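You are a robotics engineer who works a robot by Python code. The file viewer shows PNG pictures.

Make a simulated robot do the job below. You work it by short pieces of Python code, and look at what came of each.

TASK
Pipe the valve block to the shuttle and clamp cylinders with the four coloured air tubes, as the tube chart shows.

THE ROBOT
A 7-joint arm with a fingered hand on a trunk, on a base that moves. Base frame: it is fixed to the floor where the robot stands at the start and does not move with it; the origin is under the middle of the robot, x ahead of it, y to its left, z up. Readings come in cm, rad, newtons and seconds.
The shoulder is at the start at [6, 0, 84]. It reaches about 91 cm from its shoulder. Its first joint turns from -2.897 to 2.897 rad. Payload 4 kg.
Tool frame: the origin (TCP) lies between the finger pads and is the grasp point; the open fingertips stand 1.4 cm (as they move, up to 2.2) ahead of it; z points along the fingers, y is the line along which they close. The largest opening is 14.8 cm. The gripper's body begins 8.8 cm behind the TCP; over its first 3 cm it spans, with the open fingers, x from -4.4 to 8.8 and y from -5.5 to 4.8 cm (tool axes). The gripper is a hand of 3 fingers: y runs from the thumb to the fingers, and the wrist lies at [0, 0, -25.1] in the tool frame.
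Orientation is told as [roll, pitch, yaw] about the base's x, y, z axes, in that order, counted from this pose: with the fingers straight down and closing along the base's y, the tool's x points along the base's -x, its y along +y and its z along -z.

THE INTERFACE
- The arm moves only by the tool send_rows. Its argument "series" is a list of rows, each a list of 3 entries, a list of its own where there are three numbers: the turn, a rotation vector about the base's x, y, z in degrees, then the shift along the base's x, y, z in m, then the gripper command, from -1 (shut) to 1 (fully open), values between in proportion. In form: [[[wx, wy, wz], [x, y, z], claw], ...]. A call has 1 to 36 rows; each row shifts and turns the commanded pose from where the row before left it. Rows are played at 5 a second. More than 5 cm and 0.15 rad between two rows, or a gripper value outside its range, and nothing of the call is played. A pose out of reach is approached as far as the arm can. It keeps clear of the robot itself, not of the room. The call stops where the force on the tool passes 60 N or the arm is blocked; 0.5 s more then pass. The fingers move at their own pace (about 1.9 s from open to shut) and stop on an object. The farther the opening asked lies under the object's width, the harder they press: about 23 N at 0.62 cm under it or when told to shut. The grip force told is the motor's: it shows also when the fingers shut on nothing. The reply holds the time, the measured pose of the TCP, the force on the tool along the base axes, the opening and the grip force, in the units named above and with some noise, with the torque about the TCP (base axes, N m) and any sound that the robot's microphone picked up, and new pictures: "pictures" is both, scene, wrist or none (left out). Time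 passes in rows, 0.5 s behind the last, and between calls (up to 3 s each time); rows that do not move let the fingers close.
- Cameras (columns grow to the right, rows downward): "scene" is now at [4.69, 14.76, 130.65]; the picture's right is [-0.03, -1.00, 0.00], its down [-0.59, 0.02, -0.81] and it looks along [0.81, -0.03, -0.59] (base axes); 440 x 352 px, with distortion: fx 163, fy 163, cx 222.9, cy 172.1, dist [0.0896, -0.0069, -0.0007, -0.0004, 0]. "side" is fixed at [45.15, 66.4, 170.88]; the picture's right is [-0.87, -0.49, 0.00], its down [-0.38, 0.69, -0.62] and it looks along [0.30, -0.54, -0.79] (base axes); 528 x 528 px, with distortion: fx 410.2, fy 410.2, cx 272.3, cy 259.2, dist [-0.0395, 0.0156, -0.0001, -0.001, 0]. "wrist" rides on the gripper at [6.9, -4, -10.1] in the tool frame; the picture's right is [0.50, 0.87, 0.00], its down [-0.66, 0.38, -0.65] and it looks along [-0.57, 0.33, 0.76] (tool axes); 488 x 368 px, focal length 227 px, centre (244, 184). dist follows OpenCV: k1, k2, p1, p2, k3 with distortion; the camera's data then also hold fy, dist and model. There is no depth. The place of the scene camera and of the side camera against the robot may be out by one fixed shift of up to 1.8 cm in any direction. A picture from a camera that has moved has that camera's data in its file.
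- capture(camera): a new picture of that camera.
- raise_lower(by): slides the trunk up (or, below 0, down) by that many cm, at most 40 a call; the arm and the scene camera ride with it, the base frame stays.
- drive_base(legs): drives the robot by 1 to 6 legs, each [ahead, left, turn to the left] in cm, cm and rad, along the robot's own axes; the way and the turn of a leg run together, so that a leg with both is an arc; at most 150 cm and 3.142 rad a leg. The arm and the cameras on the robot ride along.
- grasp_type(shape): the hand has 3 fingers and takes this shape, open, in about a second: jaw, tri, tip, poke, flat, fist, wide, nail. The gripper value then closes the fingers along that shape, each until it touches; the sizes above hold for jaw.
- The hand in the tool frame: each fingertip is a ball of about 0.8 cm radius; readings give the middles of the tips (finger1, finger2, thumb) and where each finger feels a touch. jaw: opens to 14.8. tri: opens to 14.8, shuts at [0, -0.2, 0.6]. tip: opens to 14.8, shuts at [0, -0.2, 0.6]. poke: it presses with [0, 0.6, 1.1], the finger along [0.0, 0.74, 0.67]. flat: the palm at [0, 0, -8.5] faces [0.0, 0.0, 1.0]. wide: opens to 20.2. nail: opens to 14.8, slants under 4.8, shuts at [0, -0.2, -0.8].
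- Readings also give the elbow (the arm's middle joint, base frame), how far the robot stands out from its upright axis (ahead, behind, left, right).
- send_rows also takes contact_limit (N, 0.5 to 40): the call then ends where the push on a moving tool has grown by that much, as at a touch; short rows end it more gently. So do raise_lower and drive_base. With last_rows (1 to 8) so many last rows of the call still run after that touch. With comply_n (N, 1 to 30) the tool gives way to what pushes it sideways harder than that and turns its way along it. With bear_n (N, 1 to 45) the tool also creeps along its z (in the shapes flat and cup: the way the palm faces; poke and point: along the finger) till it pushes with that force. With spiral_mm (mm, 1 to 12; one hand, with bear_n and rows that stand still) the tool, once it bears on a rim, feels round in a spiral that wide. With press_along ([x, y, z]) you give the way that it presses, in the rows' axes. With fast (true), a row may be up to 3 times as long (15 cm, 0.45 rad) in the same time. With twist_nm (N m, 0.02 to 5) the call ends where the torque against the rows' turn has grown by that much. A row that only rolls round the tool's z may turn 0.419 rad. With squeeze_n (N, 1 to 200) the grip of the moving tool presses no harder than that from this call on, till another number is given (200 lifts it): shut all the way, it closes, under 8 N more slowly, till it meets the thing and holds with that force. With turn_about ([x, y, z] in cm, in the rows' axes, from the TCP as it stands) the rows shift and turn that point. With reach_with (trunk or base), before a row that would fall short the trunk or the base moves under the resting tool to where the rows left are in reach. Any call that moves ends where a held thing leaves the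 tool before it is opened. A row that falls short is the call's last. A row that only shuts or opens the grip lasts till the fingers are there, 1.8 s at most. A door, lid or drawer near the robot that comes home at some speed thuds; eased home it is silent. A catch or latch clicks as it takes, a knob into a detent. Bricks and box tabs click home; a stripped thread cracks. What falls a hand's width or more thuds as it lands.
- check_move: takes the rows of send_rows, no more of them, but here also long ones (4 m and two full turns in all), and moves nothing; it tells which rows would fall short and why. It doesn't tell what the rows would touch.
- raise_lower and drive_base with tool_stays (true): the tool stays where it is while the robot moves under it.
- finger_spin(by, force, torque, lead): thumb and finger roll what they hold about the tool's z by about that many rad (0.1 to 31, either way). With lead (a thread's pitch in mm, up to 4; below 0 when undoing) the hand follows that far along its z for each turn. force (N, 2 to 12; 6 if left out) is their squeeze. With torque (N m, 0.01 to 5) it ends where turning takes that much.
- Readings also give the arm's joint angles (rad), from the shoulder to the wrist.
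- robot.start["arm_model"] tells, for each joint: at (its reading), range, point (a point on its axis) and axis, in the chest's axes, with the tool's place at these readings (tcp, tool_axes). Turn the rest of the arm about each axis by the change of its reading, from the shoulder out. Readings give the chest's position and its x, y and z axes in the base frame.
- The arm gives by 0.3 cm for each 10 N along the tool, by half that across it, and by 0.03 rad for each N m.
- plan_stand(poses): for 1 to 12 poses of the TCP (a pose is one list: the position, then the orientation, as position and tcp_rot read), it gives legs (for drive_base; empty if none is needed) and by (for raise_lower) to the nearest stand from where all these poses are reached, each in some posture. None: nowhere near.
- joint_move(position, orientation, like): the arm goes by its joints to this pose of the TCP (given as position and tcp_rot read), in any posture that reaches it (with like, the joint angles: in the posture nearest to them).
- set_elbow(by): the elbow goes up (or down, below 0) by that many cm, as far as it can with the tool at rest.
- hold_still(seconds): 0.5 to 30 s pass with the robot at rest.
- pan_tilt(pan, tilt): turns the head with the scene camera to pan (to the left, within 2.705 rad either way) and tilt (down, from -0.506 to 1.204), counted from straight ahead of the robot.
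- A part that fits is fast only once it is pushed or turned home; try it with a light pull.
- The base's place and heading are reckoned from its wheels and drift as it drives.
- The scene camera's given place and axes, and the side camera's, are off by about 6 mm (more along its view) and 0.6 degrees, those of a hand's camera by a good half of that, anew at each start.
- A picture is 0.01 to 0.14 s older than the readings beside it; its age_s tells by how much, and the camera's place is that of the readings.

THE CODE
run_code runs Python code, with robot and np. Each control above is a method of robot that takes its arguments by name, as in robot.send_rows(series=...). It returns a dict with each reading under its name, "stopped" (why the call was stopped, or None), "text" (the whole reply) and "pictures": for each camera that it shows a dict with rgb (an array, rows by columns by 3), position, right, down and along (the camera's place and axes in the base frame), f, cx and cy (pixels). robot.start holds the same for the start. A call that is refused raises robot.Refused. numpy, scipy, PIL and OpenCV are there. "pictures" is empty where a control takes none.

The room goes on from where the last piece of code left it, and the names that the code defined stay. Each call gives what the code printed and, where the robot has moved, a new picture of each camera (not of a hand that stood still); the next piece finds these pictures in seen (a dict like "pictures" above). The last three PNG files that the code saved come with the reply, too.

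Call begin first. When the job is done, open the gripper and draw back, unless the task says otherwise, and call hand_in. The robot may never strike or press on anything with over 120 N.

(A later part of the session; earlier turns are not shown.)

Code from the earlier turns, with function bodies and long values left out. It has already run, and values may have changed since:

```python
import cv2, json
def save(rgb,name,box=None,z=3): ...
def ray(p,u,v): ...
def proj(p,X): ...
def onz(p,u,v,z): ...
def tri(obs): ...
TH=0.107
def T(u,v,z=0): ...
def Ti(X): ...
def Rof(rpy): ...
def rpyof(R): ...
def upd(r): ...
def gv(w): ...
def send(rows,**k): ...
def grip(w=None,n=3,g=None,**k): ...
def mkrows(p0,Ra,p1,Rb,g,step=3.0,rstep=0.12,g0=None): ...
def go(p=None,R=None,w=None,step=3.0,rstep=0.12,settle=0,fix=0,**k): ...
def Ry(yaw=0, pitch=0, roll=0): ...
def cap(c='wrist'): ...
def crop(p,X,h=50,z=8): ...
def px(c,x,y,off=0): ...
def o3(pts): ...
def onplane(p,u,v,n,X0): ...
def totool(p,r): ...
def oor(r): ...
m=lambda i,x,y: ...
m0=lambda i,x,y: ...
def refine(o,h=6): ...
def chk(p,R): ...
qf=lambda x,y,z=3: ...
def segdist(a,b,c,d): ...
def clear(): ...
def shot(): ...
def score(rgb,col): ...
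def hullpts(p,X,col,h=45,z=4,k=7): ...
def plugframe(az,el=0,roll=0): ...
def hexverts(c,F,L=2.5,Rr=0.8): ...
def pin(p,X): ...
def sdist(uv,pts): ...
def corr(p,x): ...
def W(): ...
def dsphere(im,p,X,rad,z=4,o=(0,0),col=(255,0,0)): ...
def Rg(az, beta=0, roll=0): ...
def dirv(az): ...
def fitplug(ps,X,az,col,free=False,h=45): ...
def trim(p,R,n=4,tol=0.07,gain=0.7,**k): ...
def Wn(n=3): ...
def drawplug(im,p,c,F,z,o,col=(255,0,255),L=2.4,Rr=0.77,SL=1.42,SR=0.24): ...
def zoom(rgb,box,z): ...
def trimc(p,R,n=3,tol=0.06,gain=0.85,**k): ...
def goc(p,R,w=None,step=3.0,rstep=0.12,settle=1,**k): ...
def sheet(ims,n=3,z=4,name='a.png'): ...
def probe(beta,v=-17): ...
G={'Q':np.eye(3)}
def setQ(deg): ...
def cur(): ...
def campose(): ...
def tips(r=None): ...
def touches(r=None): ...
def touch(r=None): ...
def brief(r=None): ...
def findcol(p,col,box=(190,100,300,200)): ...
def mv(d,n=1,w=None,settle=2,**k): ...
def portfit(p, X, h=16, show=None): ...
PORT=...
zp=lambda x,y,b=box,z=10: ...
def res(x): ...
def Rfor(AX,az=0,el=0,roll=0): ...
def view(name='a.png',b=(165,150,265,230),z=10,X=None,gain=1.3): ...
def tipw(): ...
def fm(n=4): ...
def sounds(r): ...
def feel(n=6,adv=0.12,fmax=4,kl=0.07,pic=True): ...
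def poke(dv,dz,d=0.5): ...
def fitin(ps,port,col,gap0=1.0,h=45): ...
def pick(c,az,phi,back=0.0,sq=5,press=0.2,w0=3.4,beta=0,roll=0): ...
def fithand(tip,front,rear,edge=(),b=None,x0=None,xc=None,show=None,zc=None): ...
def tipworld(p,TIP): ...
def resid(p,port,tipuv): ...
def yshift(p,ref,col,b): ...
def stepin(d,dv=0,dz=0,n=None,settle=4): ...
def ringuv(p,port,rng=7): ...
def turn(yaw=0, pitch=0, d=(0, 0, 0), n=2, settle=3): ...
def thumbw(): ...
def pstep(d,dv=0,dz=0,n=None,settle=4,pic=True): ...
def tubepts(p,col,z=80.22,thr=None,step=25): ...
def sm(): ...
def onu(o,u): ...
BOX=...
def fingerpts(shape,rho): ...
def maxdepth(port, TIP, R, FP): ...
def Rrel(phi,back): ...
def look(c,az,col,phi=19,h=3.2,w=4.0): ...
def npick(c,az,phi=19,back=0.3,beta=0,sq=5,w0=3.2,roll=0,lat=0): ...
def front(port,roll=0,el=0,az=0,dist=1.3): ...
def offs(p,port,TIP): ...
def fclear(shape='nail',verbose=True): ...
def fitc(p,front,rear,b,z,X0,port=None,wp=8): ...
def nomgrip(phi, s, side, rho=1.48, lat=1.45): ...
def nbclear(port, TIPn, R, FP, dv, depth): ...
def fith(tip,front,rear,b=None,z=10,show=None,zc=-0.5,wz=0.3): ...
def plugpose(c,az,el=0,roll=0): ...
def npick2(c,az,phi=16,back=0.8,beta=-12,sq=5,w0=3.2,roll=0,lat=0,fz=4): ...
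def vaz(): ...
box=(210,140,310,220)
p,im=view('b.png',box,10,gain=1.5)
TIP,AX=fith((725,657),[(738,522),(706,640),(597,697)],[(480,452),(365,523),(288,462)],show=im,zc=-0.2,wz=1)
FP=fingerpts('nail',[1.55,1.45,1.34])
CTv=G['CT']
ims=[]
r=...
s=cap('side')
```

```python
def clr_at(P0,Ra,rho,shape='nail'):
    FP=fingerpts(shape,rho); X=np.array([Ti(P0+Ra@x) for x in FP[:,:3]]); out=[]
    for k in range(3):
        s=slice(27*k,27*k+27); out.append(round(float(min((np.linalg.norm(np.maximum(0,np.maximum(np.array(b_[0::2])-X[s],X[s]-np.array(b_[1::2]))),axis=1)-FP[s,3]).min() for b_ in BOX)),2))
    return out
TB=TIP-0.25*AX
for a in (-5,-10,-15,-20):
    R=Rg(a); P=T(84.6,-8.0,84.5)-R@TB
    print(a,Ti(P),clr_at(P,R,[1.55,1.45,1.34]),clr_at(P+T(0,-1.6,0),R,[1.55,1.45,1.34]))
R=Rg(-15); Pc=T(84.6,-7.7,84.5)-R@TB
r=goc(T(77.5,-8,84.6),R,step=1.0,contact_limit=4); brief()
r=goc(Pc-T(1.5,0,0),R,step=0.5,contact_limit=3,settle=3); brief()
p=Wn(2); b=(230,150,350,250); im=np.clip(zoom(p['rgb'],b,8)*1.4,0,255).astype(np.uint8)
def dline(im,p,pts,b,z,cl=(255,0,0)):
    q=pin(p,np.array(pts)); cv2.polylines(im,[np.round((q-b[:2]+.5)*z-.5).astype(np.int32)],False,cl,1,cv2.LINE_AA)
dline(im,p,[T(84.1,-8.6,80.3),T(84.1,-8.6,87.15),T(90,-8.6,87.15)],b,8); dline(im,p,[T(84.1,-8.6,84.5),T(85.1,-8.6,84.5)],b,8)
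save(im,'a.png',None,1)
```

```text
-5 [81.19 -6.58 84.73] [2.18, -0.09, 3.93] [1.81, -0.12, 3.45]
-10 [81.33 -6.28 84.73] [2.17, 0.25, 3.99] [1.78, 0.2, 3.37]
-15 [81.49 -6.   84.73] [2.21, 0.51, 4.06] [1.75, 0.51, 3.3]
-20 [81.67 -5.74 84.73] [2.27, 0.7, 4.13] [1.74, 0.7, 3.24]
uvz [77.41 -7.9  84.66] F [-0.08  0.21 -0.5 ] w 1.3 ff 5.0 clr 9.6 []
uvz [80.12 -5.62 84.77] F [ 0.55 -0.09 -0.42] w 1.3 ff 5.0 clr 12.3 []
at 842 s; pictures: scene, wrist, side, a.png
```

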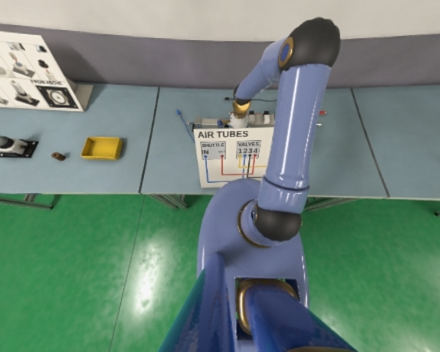

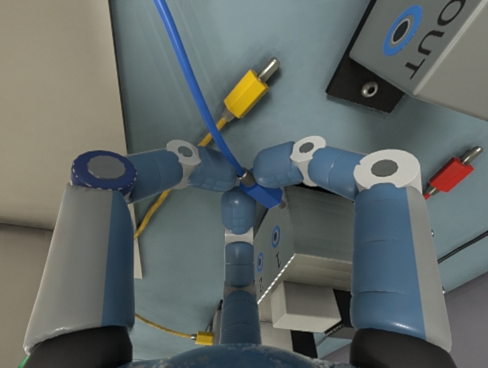

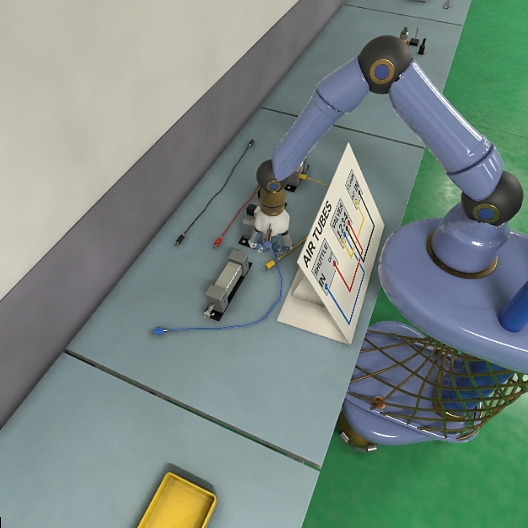

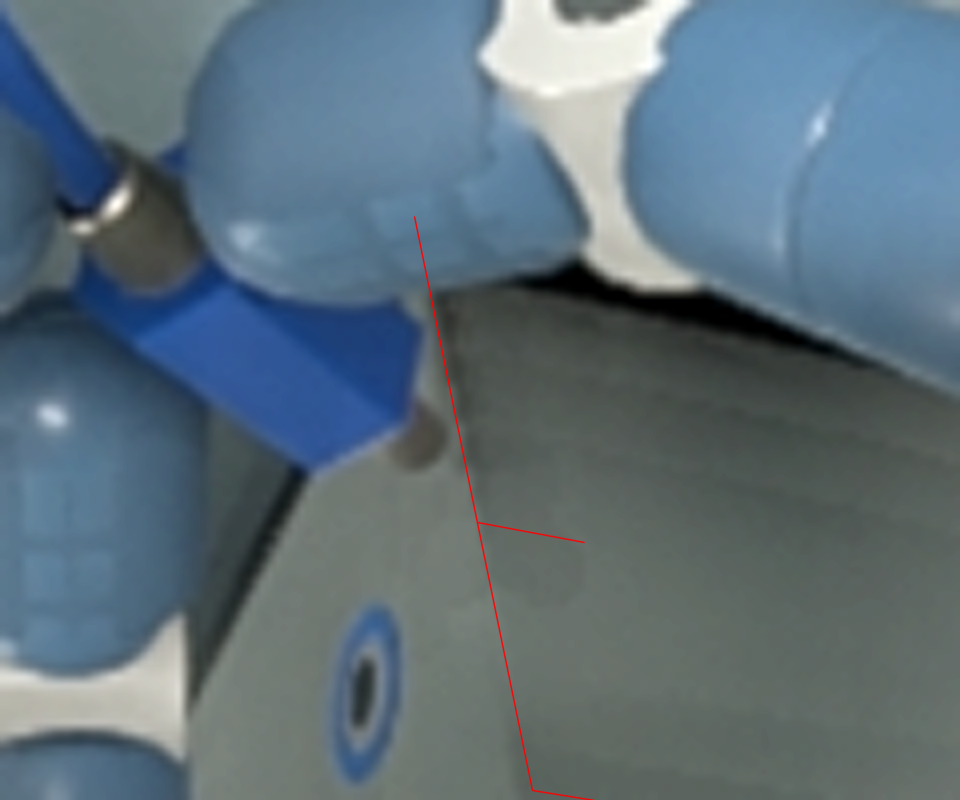

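```python
r=mv(T(1.5,0,0),6,contact_limit=2.5,settle=3); brief()
ims=[]; vb=(220,155,310,225)
def step2(d,n=1,settle=4):
    r=mv(T(*d),n,settle=settle); F=Ti(r['mean force']); p,im=view(None,vb,4,gain=1.5); ims.append(im)
    print('step',d,'F',F,'w',r['grip_width'],'ff',r['finger_force'],sounds(r),''.join('-' if t is None else 'x' for t in touches(r)),r['stopped'] or ''); return F
F=step2((0,-0.5,0),2)
for i in range(7):
    F=step2((0,-0.2,0))
    if np.linalg.norm(F)>4.5: break
sheet(ims,4,1); touch()
```

```text
uvz [81.48 -5.47 84.82] F [ 0.11 -0.04 -0.26] w 1.3 ff 5.1 clr 13.2 []
step (0, -0.5, 0) F [ 0.39 -0.31 -0.5 ] w 1.3 ff 4.4 [] xx- 
step (0, -0.2, 0) F [-0.41  0.27 -0.11] w 1.3 ff 4.9 [] xx- 
step (0, -0.2, 0) F [0.34 0.08 0.11] w 1.3 ff 5.3 [] xx- 
step (0, -0.2, 0) F [-0.25  0.53 -0.17] w 1.29 ff 5.0 [] xx- 
step (0, -0.2, 0) F [-0.29  0.96 -0.37] w 1.29 ff 5.1 [] xx- 
step (0, -0.2, 0) F [-0.31  1.12  0.26] w 1.27 ff 5.0 [] xx- 
step (0, -0.2, 0) F [-0.22  1.36  0.16] w 1.26 ff 5.6 [] xx- 
step (0, -0.2, 0) F [-0.07  1.42 -0.2 ] w 1.28 ff 5.0 [] xx- 
   tips [[1.42, 0.47, -0.81], [-1.09, 0.52, -0.9], [-0.02, -1.34, -0.86]] touch [[0.96, 0.64, -0.35], [-0.51, 0.67, -0.23], None]
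at 857 s; pictures: scene, wrist, side, a.png
```

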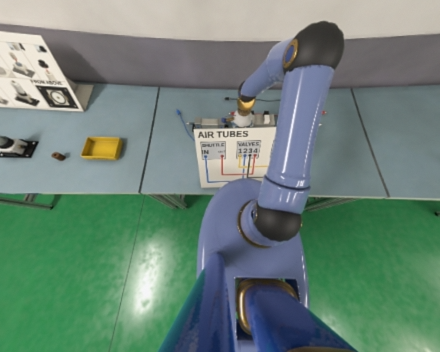

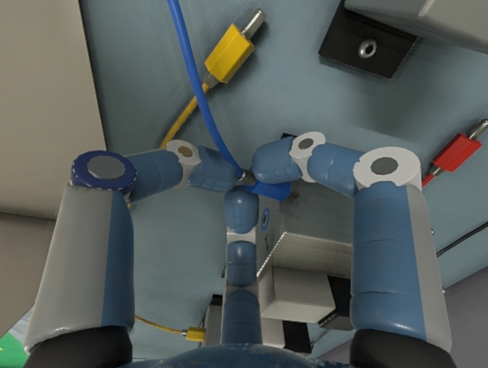

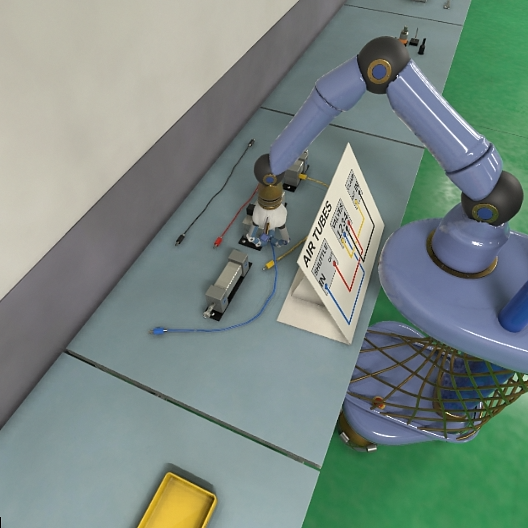

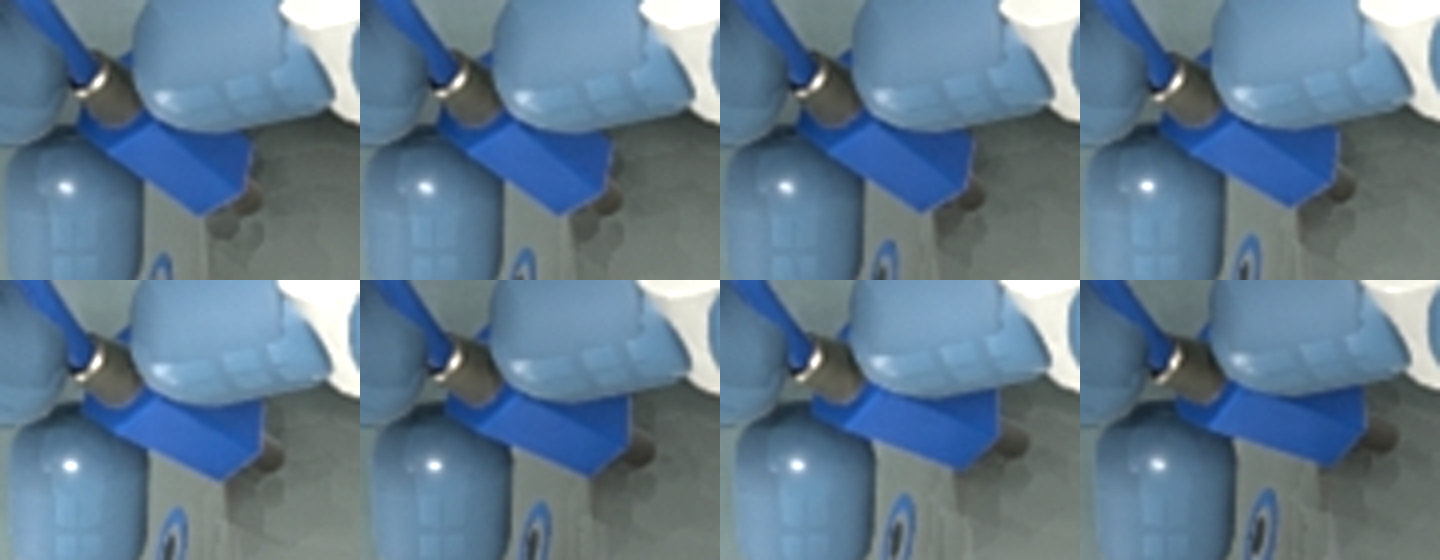

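```python
ims=[]
for i in range(4): F=step2((0,0.25,0))
sheet(ims,4,1); touch()
p,im=view('b.png',box,10,gain=1.5)
```

```text
step (0, 0.25, 0) F [ 0.35  0.71 -0.03] w 1.28 ff 5.1 [] xx- 
step (0, 0.25, 0) F [-0.03  0.63 -0.22] w 1.27 ff 4.6 [] xx- 
step (0, 0.25, 0) F [ 0.31  0.22 -0.05] w 1.27 ff 5.0 [] xx- 
step (0, 0.25, 0) F [ 0.03 -0.15 -0.25] w 1.17 ff 5.1 [] xx- 
   tips [[1.41, 0.68, -0.83], [-1.25, 0.38, -0.89], [0.0, -1.19, -0.8]] touch [[0.87, 0.64, -0.4], [-0.6, 0.52, -0.18], None]
at 864 s; pictures: scene, wrist, side, a.png, b.png
```

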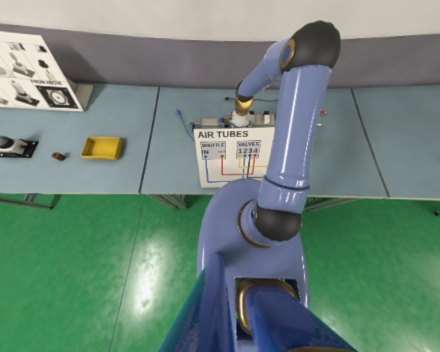

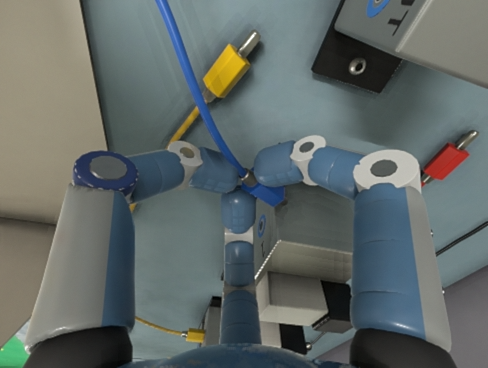

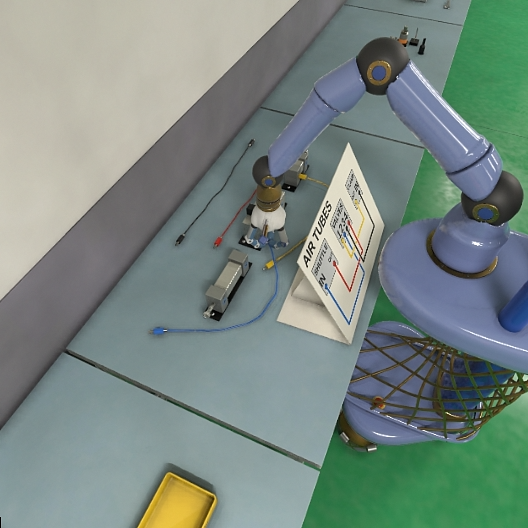

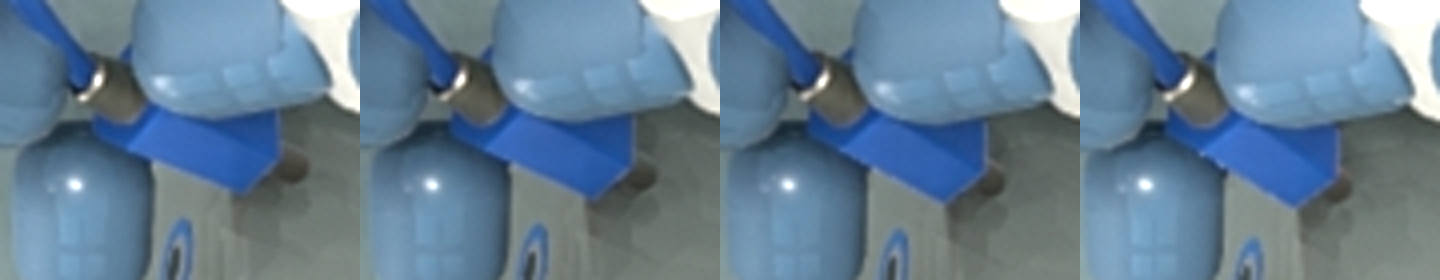

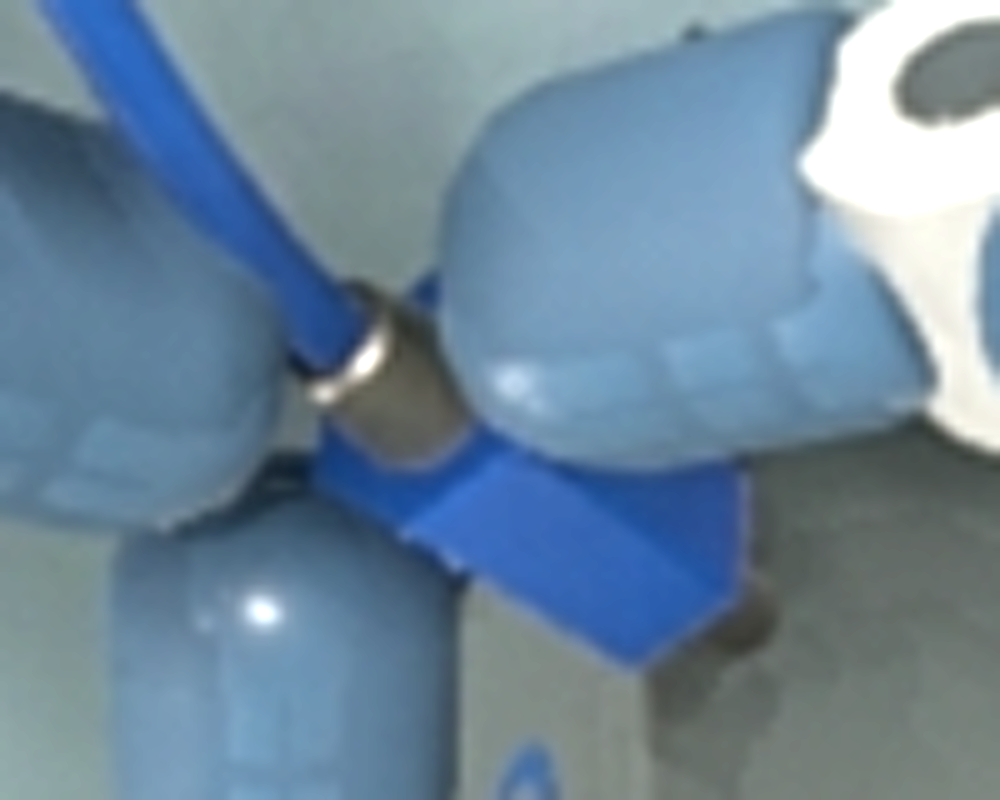

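```python
r=mv(T(0,0.7,0),3); r=mv(T(-3,0,0),6,settle=2); brief()
r=goc(T(77.5,-14.5,84.3),Rg(8),step=1.0,rstep=0.08,contact_limit=4,settle=3); brief(); touch()
p,im=view('b.png',box,10,gain=1.5)
```

```text
uvz [78.45 -5.72 84.7 ] F [-0.07  0.39 -0.28] w 1.11 ff 4.9 clr 10.8 []
uvz [ 77.44 -14.8   84.34] F [-0.18  0.14 -0.07] w 1.11 ff 5.3 clr 9.3 []
   tips [[1.41, 0.68, -0.83], [-1.17, 0.25, -0.83], [0.05, -1.12, -1.01]] touch [[0.81, 0.79, -0.37], [-0.62, 0.4, -0.16], None]
at 872 s; pictures: scene, wrist, side, b.png
```

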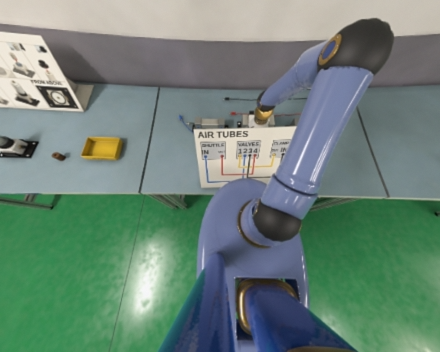

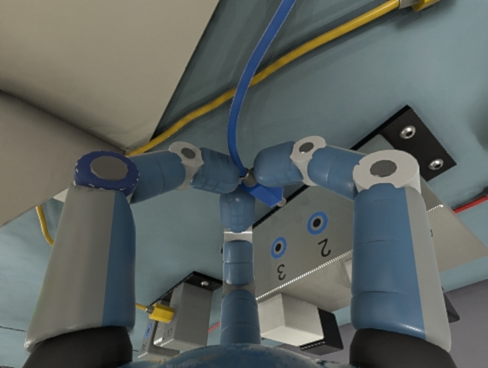

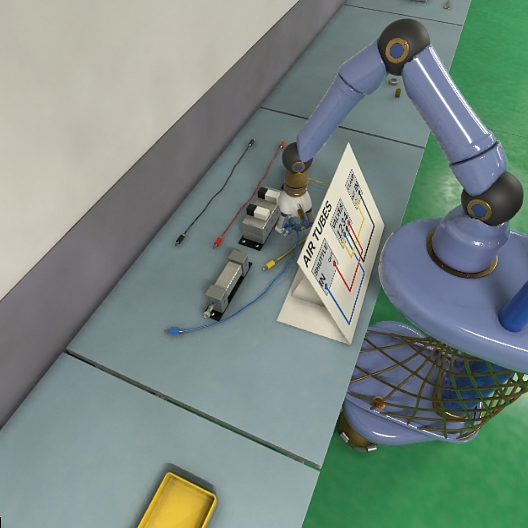

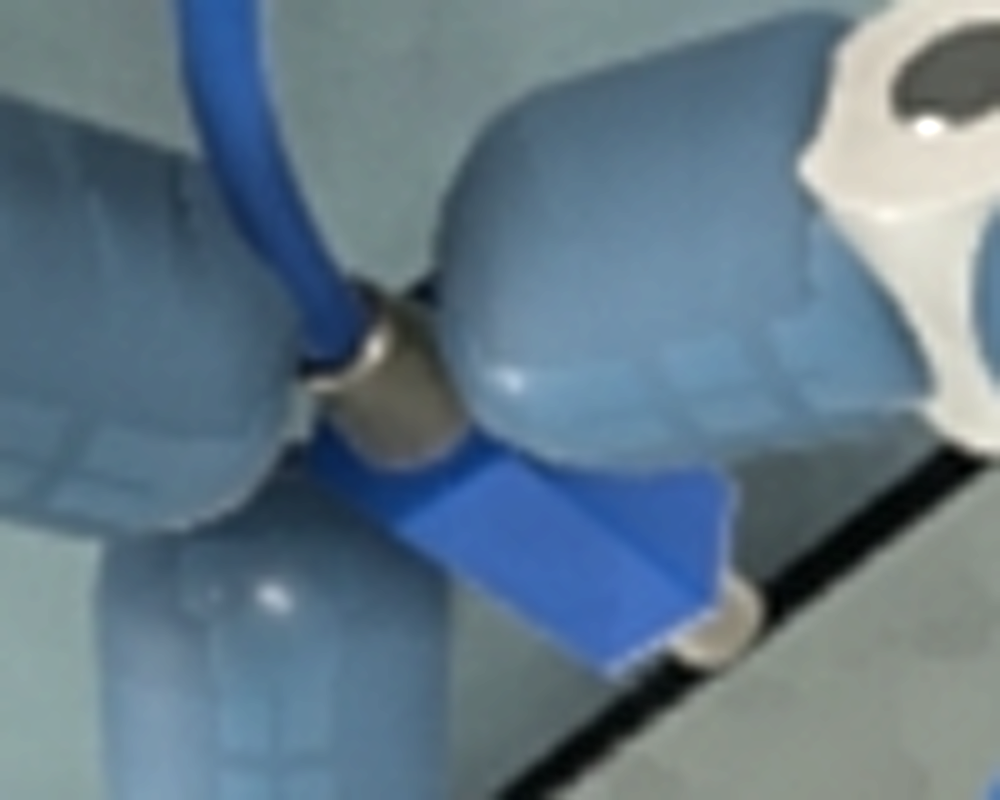

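```python
TIP,AX=fith((720,622),[(737,487),(716,607),(608,678)],[(507,452),(398,527),(312,470)],show=im,zc=-0.1,wz=1)
FP=fingerpts('nail',[1.56,1.25,1.12])
for az_ in (0,-5,-10):
  for el_ in (0,-4):
    print(az_,el_,[(ro,round(float(maxdepth(PORT['v2'],TIP,Rfor(AX,az_,el_,ro),FP)),2)) for ro in (0,-10,-15,-20,-25,-30)])
print(ringuv(p,PORT['v2']),pin(p,PORT['v2']),ringuv(p,PORT['v3']),pin(p,PORT['v3']))
```

```text
c [-0.3   1.48 -0.  ] yaw(+right) 22.8 pitch(+down) 16.0 roll -5.1 +- [0.08 0.06 0.11 0.47 0.5  0.88] rms 0.29 tip [-1.29  3.82  0.72] s [4.22 3.64 5.36] lat [1.33 1.4  0.74]
0 0 [(0, 0.42), (-10, 0.59), (-15, 0.63), (-20, 0.68), (-25, 0.72), (-30, 0.74)]
0 -4 [(0, 0.09), (-10, 0.45), (-15, 0.49), (-20, 0.56), (-25, 0.59), (-30, 0.63)]
-5 0 [(0, 0.72), (-10, 0.81), (-15, 0.81), (-20, 0.84), (-25, 0.85), (-30, 0.85)]
-5 -4 [(0, 0.47), (-10, 0.65), (-15, 0.66), (-20, 0.71), (-25, 0.72), (-30, 0.73)]
-10 0 [(0, 0.98), (-10, 1.0), (-15, 0.97), (-20, 0.98), (-25, 0.97), (-30, 0.94)]
-10 -4 [(0, 0.8), (-10, 0.83), (-15, 0.83), (-20, 0.85), (-25, 0.83), (-30, 0.82)]
(array([316.55, 222.51]), np.float64(0.9984832141102585)) [[315.95 222.61]] (array([277.92, 247.1 ]), np.float64(0.9586992064716522)) [[277.62 247.6 ]]
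at 872 s; pictures: a.png
```

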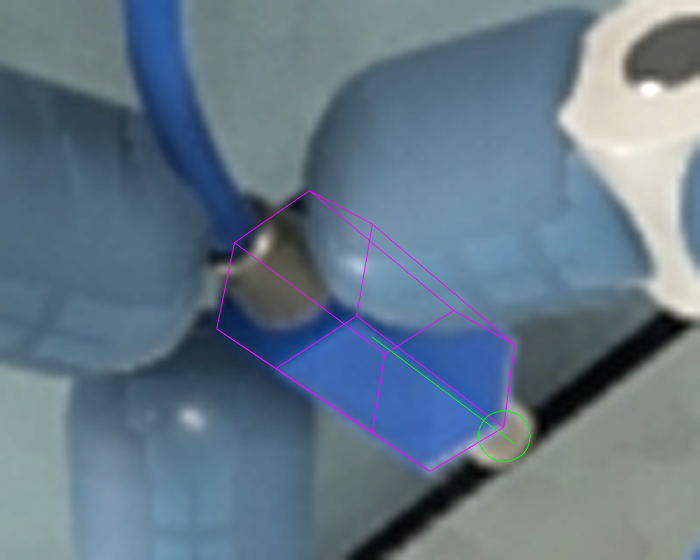

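```python
R=Rg(-45); P=T(77.0,-13.5,82.6)-R@(TIP-2.64*AX)
r=goc(P,R,step=0.7,rstep=0.09,contact_limit=4,settle=2); brief(); print(clear())
r=mv([0,0,-1.2],4,contact_limit=2); brief()
r=mv([0,0,-0.8],8,contact_limit=1.5); brief(); touch()
r=grip(3.4,n=5); brief()
r=mv([0,0,4.5],4,settle=3); brief()
p=Wn(2); save(p['rgb'],'a.png',None,2)
cb,azb=fitplug([p],findcol(p,'b',(200,90,300,200)),-65,'b')
```

```text
uvz [ 76.07 -12.08  82.66] F [-0.13 -0.14  0.  ] w 1.11 ff 5.1 clr 8.0 []
[np.float64(28.2), np.float64(8.0), np.float64(8.1)]
uvz [ 75.96 -12.05  81.51] F [ 0.34 -0.06 -0.74] w 1.11 ff 5.3 clr 7.4 []
uvz [ 76.13 -12.1   80.75] F [ 0.03 -0.1   1.  ] w 1.02 ff 4.9 clr 7.3 []
   tips [[1.41, 0.68, -0.83], [-1.25, 0.3, -0.95], [0.05, -1.12, -1.01]] touch [[0.81, 0.79, -0.46], [-0.6, 0.49, -0.3], None]
uvz [ 76.14 -12.09  80.74] F [0.14 0.3  0.23] w 3.29 ff 0.0 clr 7.3 []
uvz [ 76.06 -12.09  85.18] F [0.14 0.12 0.2 ] w 3.29 ff 0.1 clr 8.1 []
plug [ 77.   -13.54  80.75] az -65.2 el 0.0 roll -1.3 rms 0.99
at 881 s; pictures: scene, wrist, side, a.png
```

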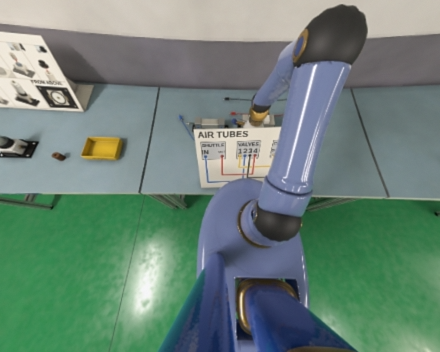

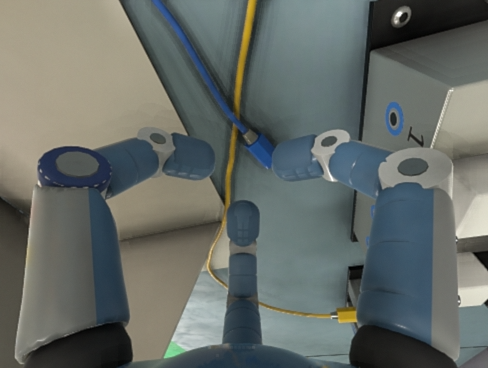

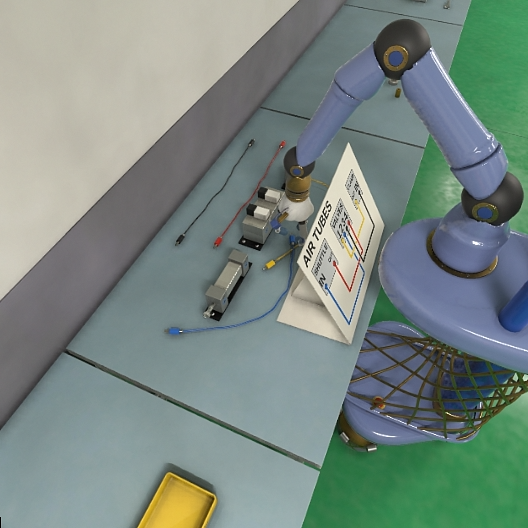

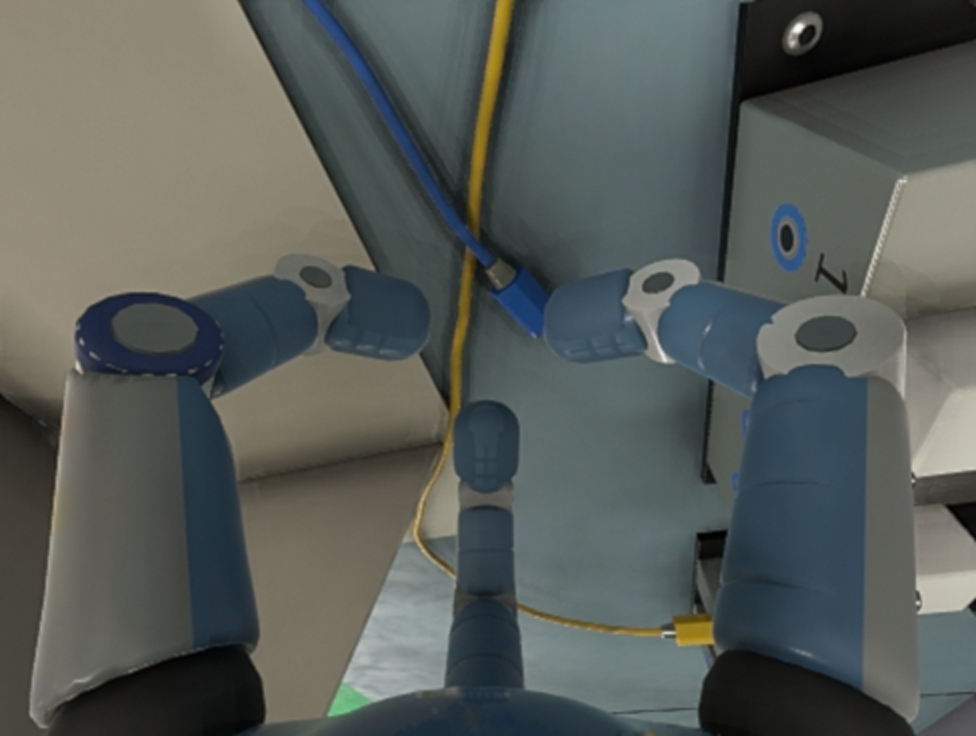

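```python
def travel(P,a1,w=None,step=2.5,nmin=1,**k):
    # move in a line to P while the upright hand turns from its present heading by the signed way to a1 (no wrap)
    a0=vaz(); P0,_=campose(); n=max(nmin,int(np.ceil(abs(a1-a0)/50)))
    for i in range(1,n+1):
        r=goc(P0+(P-P0)*i/n,Rg(a0+(a1-a0)*i/n),w=w,step=step,rstep=0.13,settle=1 if i<n else 3,**k)
        if r['stopped'] or oor(r): break
    brief(); print('  ',clear(),r['joint angles'],'chest z',r['chest position'][2]); return r
s=cap('side'); Xf=onz(s,174,331,80.75); print(Ti(Xf))
r=goc(T(77.5,-12,94),Rg(-45),step=2,contact_limit=5); brief()
setQ(120); print(vaz())
r=travel(T(79,5,94),-80)
r=travel(np.r_[Xf[:2],91],25,w=4.0)
p=Wn(2); save(p['rgb'],'a.png',None,2)
```

```text
[93.2  25.89 80.75]
uvz [ 77.58 -12.06  93.89] F [-1.71 -0.02 -0.2 ] w 3.29 ff 0.0 clr 9.6 []
-165.0457942160975
uvz [79.27  4.92 94.07] F [-0.11 -0.3  -0.14] w 3.29 ff 0.1 clr 12.1 []
   [np.float64(29.7), np.float64(17.9), np.float64(12.1)] [0.087, 0.71, 0.599, 1.773, -0.529, 0.822, 0.072] chest z 115.27
uvz [91.44 23.36 91.32] F [-0.07  0.31  0.  ] w 3.92 ff 0.1 clr 9.1 ['out of reach, approached as far as the arm can: row 4 (row 4: the arm ']
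uvz [91.44 23.36 91.32] F [-0.07  0.31  0.  ] w 3.92 ff 0.1 clr 9.1 ['out of reach, approached as far as the arm can: row 4 (row 4: the arm ']
   [np.float64(9.6), np.float64(9.1), np.float64(26.7)] [-0.513, 1.511, 0.682, 0.122, -0.677, 1.531, -1.716] chest z 115.58
at 893 s; pictures: scene, wrist, side, a.png
```

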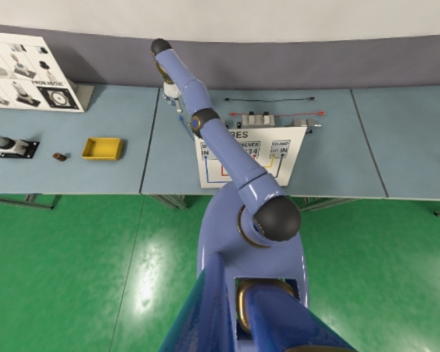

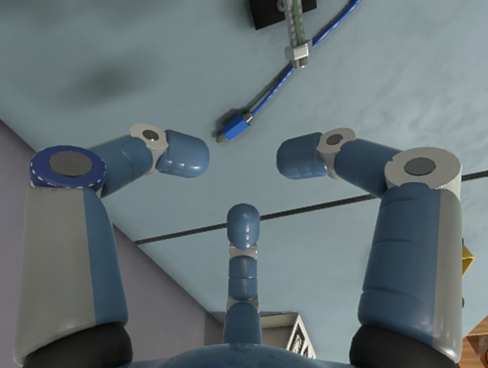

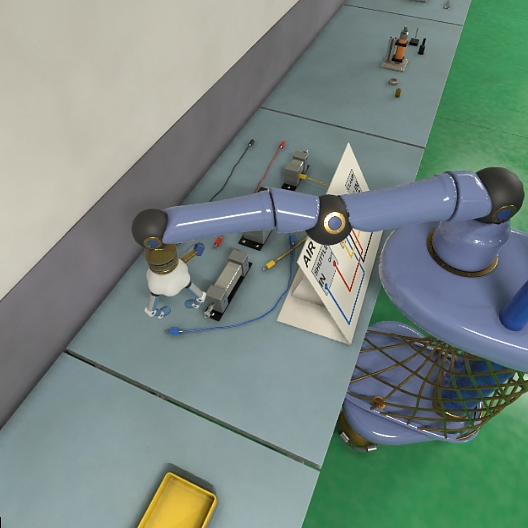

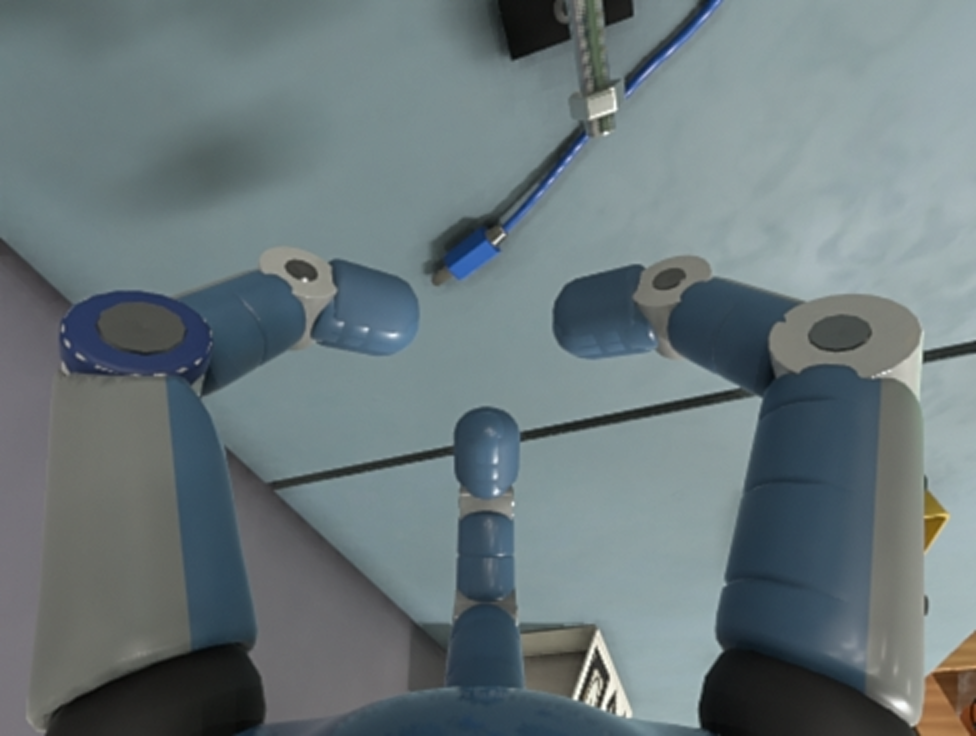

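```python
cf,azf=fitplug([p],findcol(p,'b',(200,100,280,160)),35,'b')
r=goc(T(84,18,96),Rg(20),step=1.5); brief(); print(clear(),r['joint angles'],Ti(r['elbow']))
print(Ti(r['chest position']))
r=upd(robot.drive_base(legs=[[0,16,0]],contact_limit=10)); print(r['stopped'],Ti(r['chest position']),r['chest axes'][0]); brief(); print(clear(),Ti(r['elbow']))
```

```text
plug [92.87 25.66 80.75] az 20.5 el 0.0 roll -10.7 rms 1.24
uvz [84.16 17.89 96.  ] F [-0.29  0.13  0.2 ] w 3.92 ff 0.0 clr 18.0 []
[np.float64(24.6), np.float64(21.4), np.float64(18.0)] [-0.141, 0.983, 0.74, 1.258, -0.674, 1.148, -1.513] [ 63.79  -4.94 132.09]
[ 29.02 -11.58 115.58]
None [ 28.92   4.02 115.47] [0.9938, 0.1114, -0.0001]
uvz [83.91 33.77 96.11] F [-0.76  0.38  0.2 ] w 3.92 ff 0.1 clr 23.5 []
[np.float64(24.2), np.float64(23.5), np.float64(27.0)] [ 63.86  10.9  132.18]
at 899 s; pictures: scene, wrist, side
```

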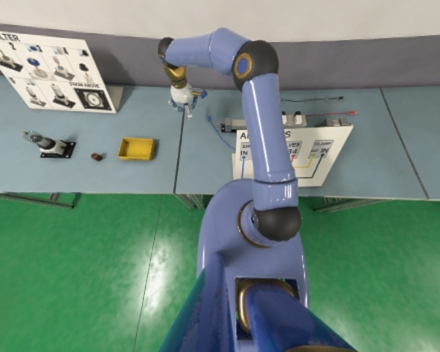

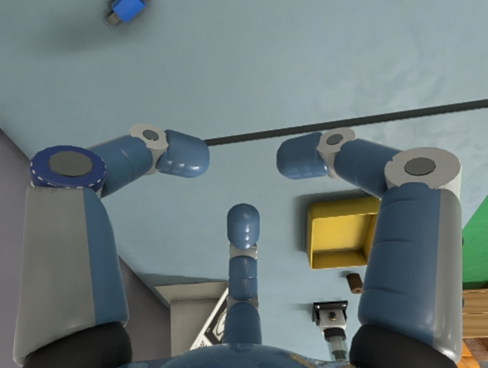

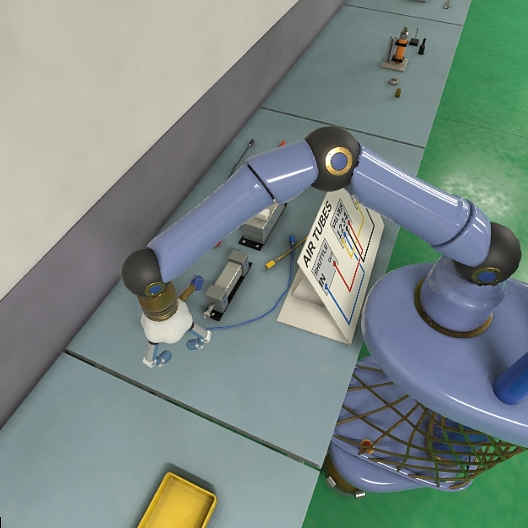

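```python
r=goc(T(92,26,91),Rg(3),step=1.5); brief(); print(clear())
r=goc(T(92,25.6,86.5),Rg(3),w=3.4,step=1.0,settle=3,contact_limit=4); brief(); print(clear())
p=Wn(2); c,az=fitplug([p],findcol(p,'b',(200,100,290,180)),22,'b'); save(p['rgb'],'a.png',None,2)
```

```text
uvz [92.   26.   90.95] F [-0.25 -0.48  0.4 ] w 3.92 ff 0.0 clr 19.0 []
[np.float64(19.6), np.float64(19.0), np.float64(28.4)]
uvz [92.08 25.66 86.53] F [-0.35  0.2  -0.08] w 3.51 ff 0.1 clr 16.4 []
[np.float64(17.3), np.float64(16.4), np.float64(28.3)]
plug [92.91 25.43 80.75] az 19.5 el 0.0 roll -10.1 rms 1.46
at 905 s; pictures: scene, wrist, side, a.png
```

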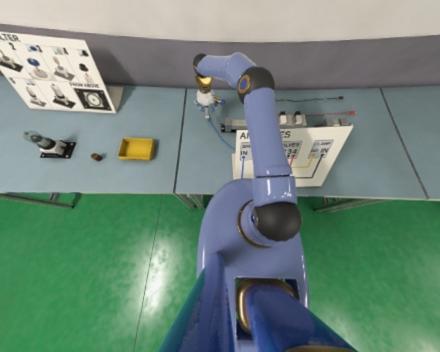

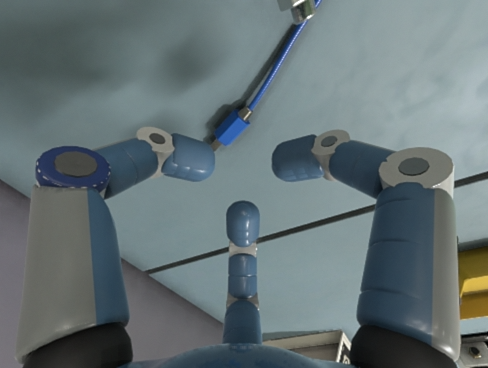

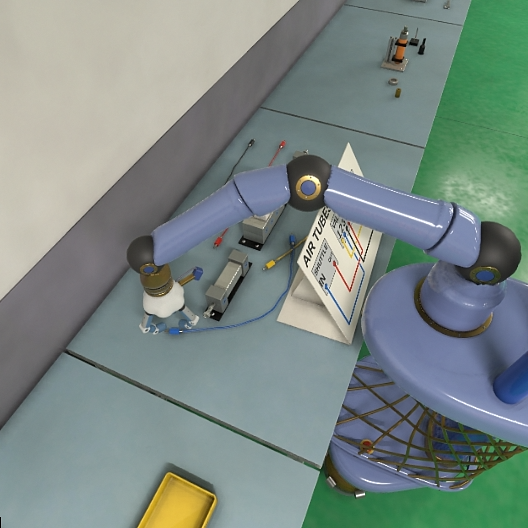

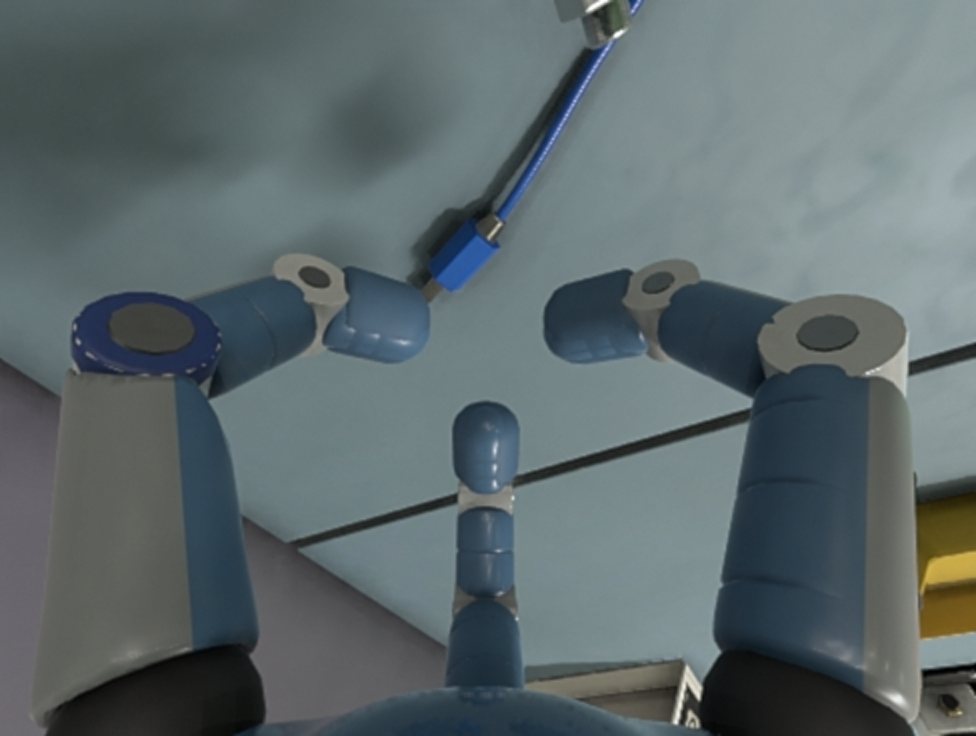

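```python
_score0=score
def score(rgb,col):
    if col=='b':
        f=rgb.astype(np.float32); return np.clip((f[...,2]-f[...,0])/(f[...,2]+f[...,0]+12),0.3,0.62)*100
    return _score0(rgb,col)
X=findcol(p,'b',(200,100,290,180)); c,az=fitplug([p],X,22,'b')
b=(200,95,270,165); im=np.clip(zoom(p['rgb'],b,10)*1.4,0,255).astype(np.uint8); drawplug(im,p,c,plugframe(TH+np.radians(az)),10,b[:2])
for q_ in hullpts(p,X,'b'): cv2.circle(im,tuple(np.round((q_-b[:2]+.5)*10-.5).astype(int)),2,(255,255,0),-1)
save(im,'a.png',None,1)
```

```text
plug [92.87 25.29 80.75] az 21.1 el 0.0 roll -10.5 rms 0.35
at 905 s; pictures: a.png
```

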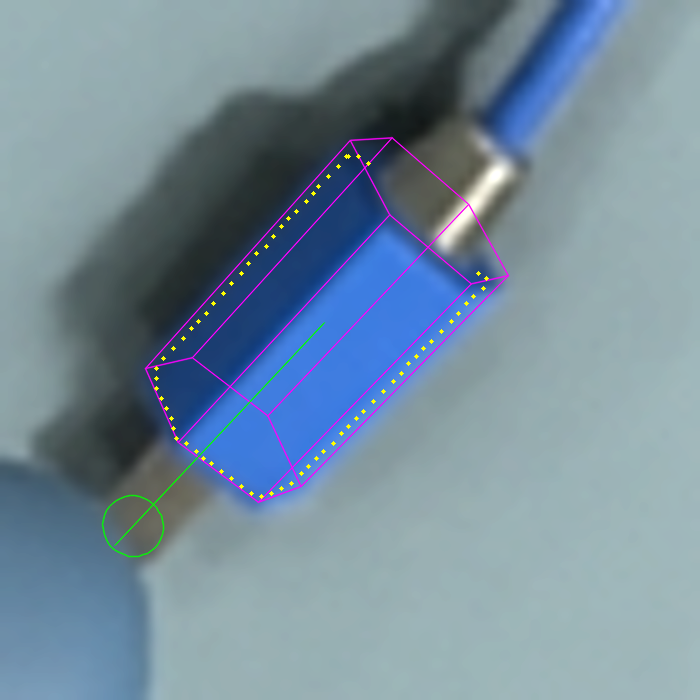

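```python
def score(rgb,col):
    if col=='b':
        f=rgb.astype(np.float32); return np.clip((f[...,2]-f[...,0])/(f[...,2]+f[...,0]+12),0.22,0.6)*100
    return _score0(rgb,col)
c,az=fitplug([p],X,22,'b')
ims=npick(c,az,phi=17,back=0.3)
r=mv([0,0,0.8],2); ims.append(sm()); r=mv([0,0,1.2],3,settle=3); brief(); touch(); ims.append(sm())
sheet(ims,3,3)
box=(180,145,280,225); p,im=view('b.png',box,10,gain=1.5); print(clear())
```

```text
plug [92.89 25.29 80.75] az 21.2 el 0.0 roll -6.1 rms 0.34
uvz [91.94 25.23 80.21] F [ 0.    0.21 -0.16] w 3.22 ff 0.0 clr 12.8 []
plug [92.92 25.24 80.75] az 24.9 el 0.0 roll 19.1 rms 0.72
   err [-0.07 -0.11  0.  ]
uvz [91.72 25.05 79.89] F [-0.78 -0.72 -0.8 ] w 3.22 ff 0.0 clr 12.8 ['stopped in row 5: the force on the tool changed by as much as was aske']
   tips [[0.01, -2.46, -0.88], [1.99, 1.1, -0.93], [-2.04, 1.25, -0.74]] touch [None, None, None]
uvz [91.67 25.15 79.86] F [-0.1  -0.03  0.7 ] w 1.6 ff 4.7 clr 12.9 []
   tips [[0.06, -1.35, -0.95], [1.5, 0.59, -0.83], [-1.49, 0.78, -0.79]] touch [[-0.24, -0.81, -0.85], [0.83, 0.9, -0.75], [-0.9, 0.61, -0.75]]
uvz [91.67 25.1  82.1 ] F [-0.45  0.29 -0.2 ] w 1.57 ff 5.4 clr 14.3 []
   tips [[0.12, -1.33, -0.9], [1.27, 0.72, -0.92], [-1.49, 0.78, -0.79]] touch [[-0.28, -0.73, -0.78], [0.72, 0.74, -0.52], [-0.92, 0.64, -0.65]]
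[np.float64(15.9), np.float64(14.3), np.float64(27.6)]
at 918 s; pictures: scene, wrist, side, a.png, b.png
```

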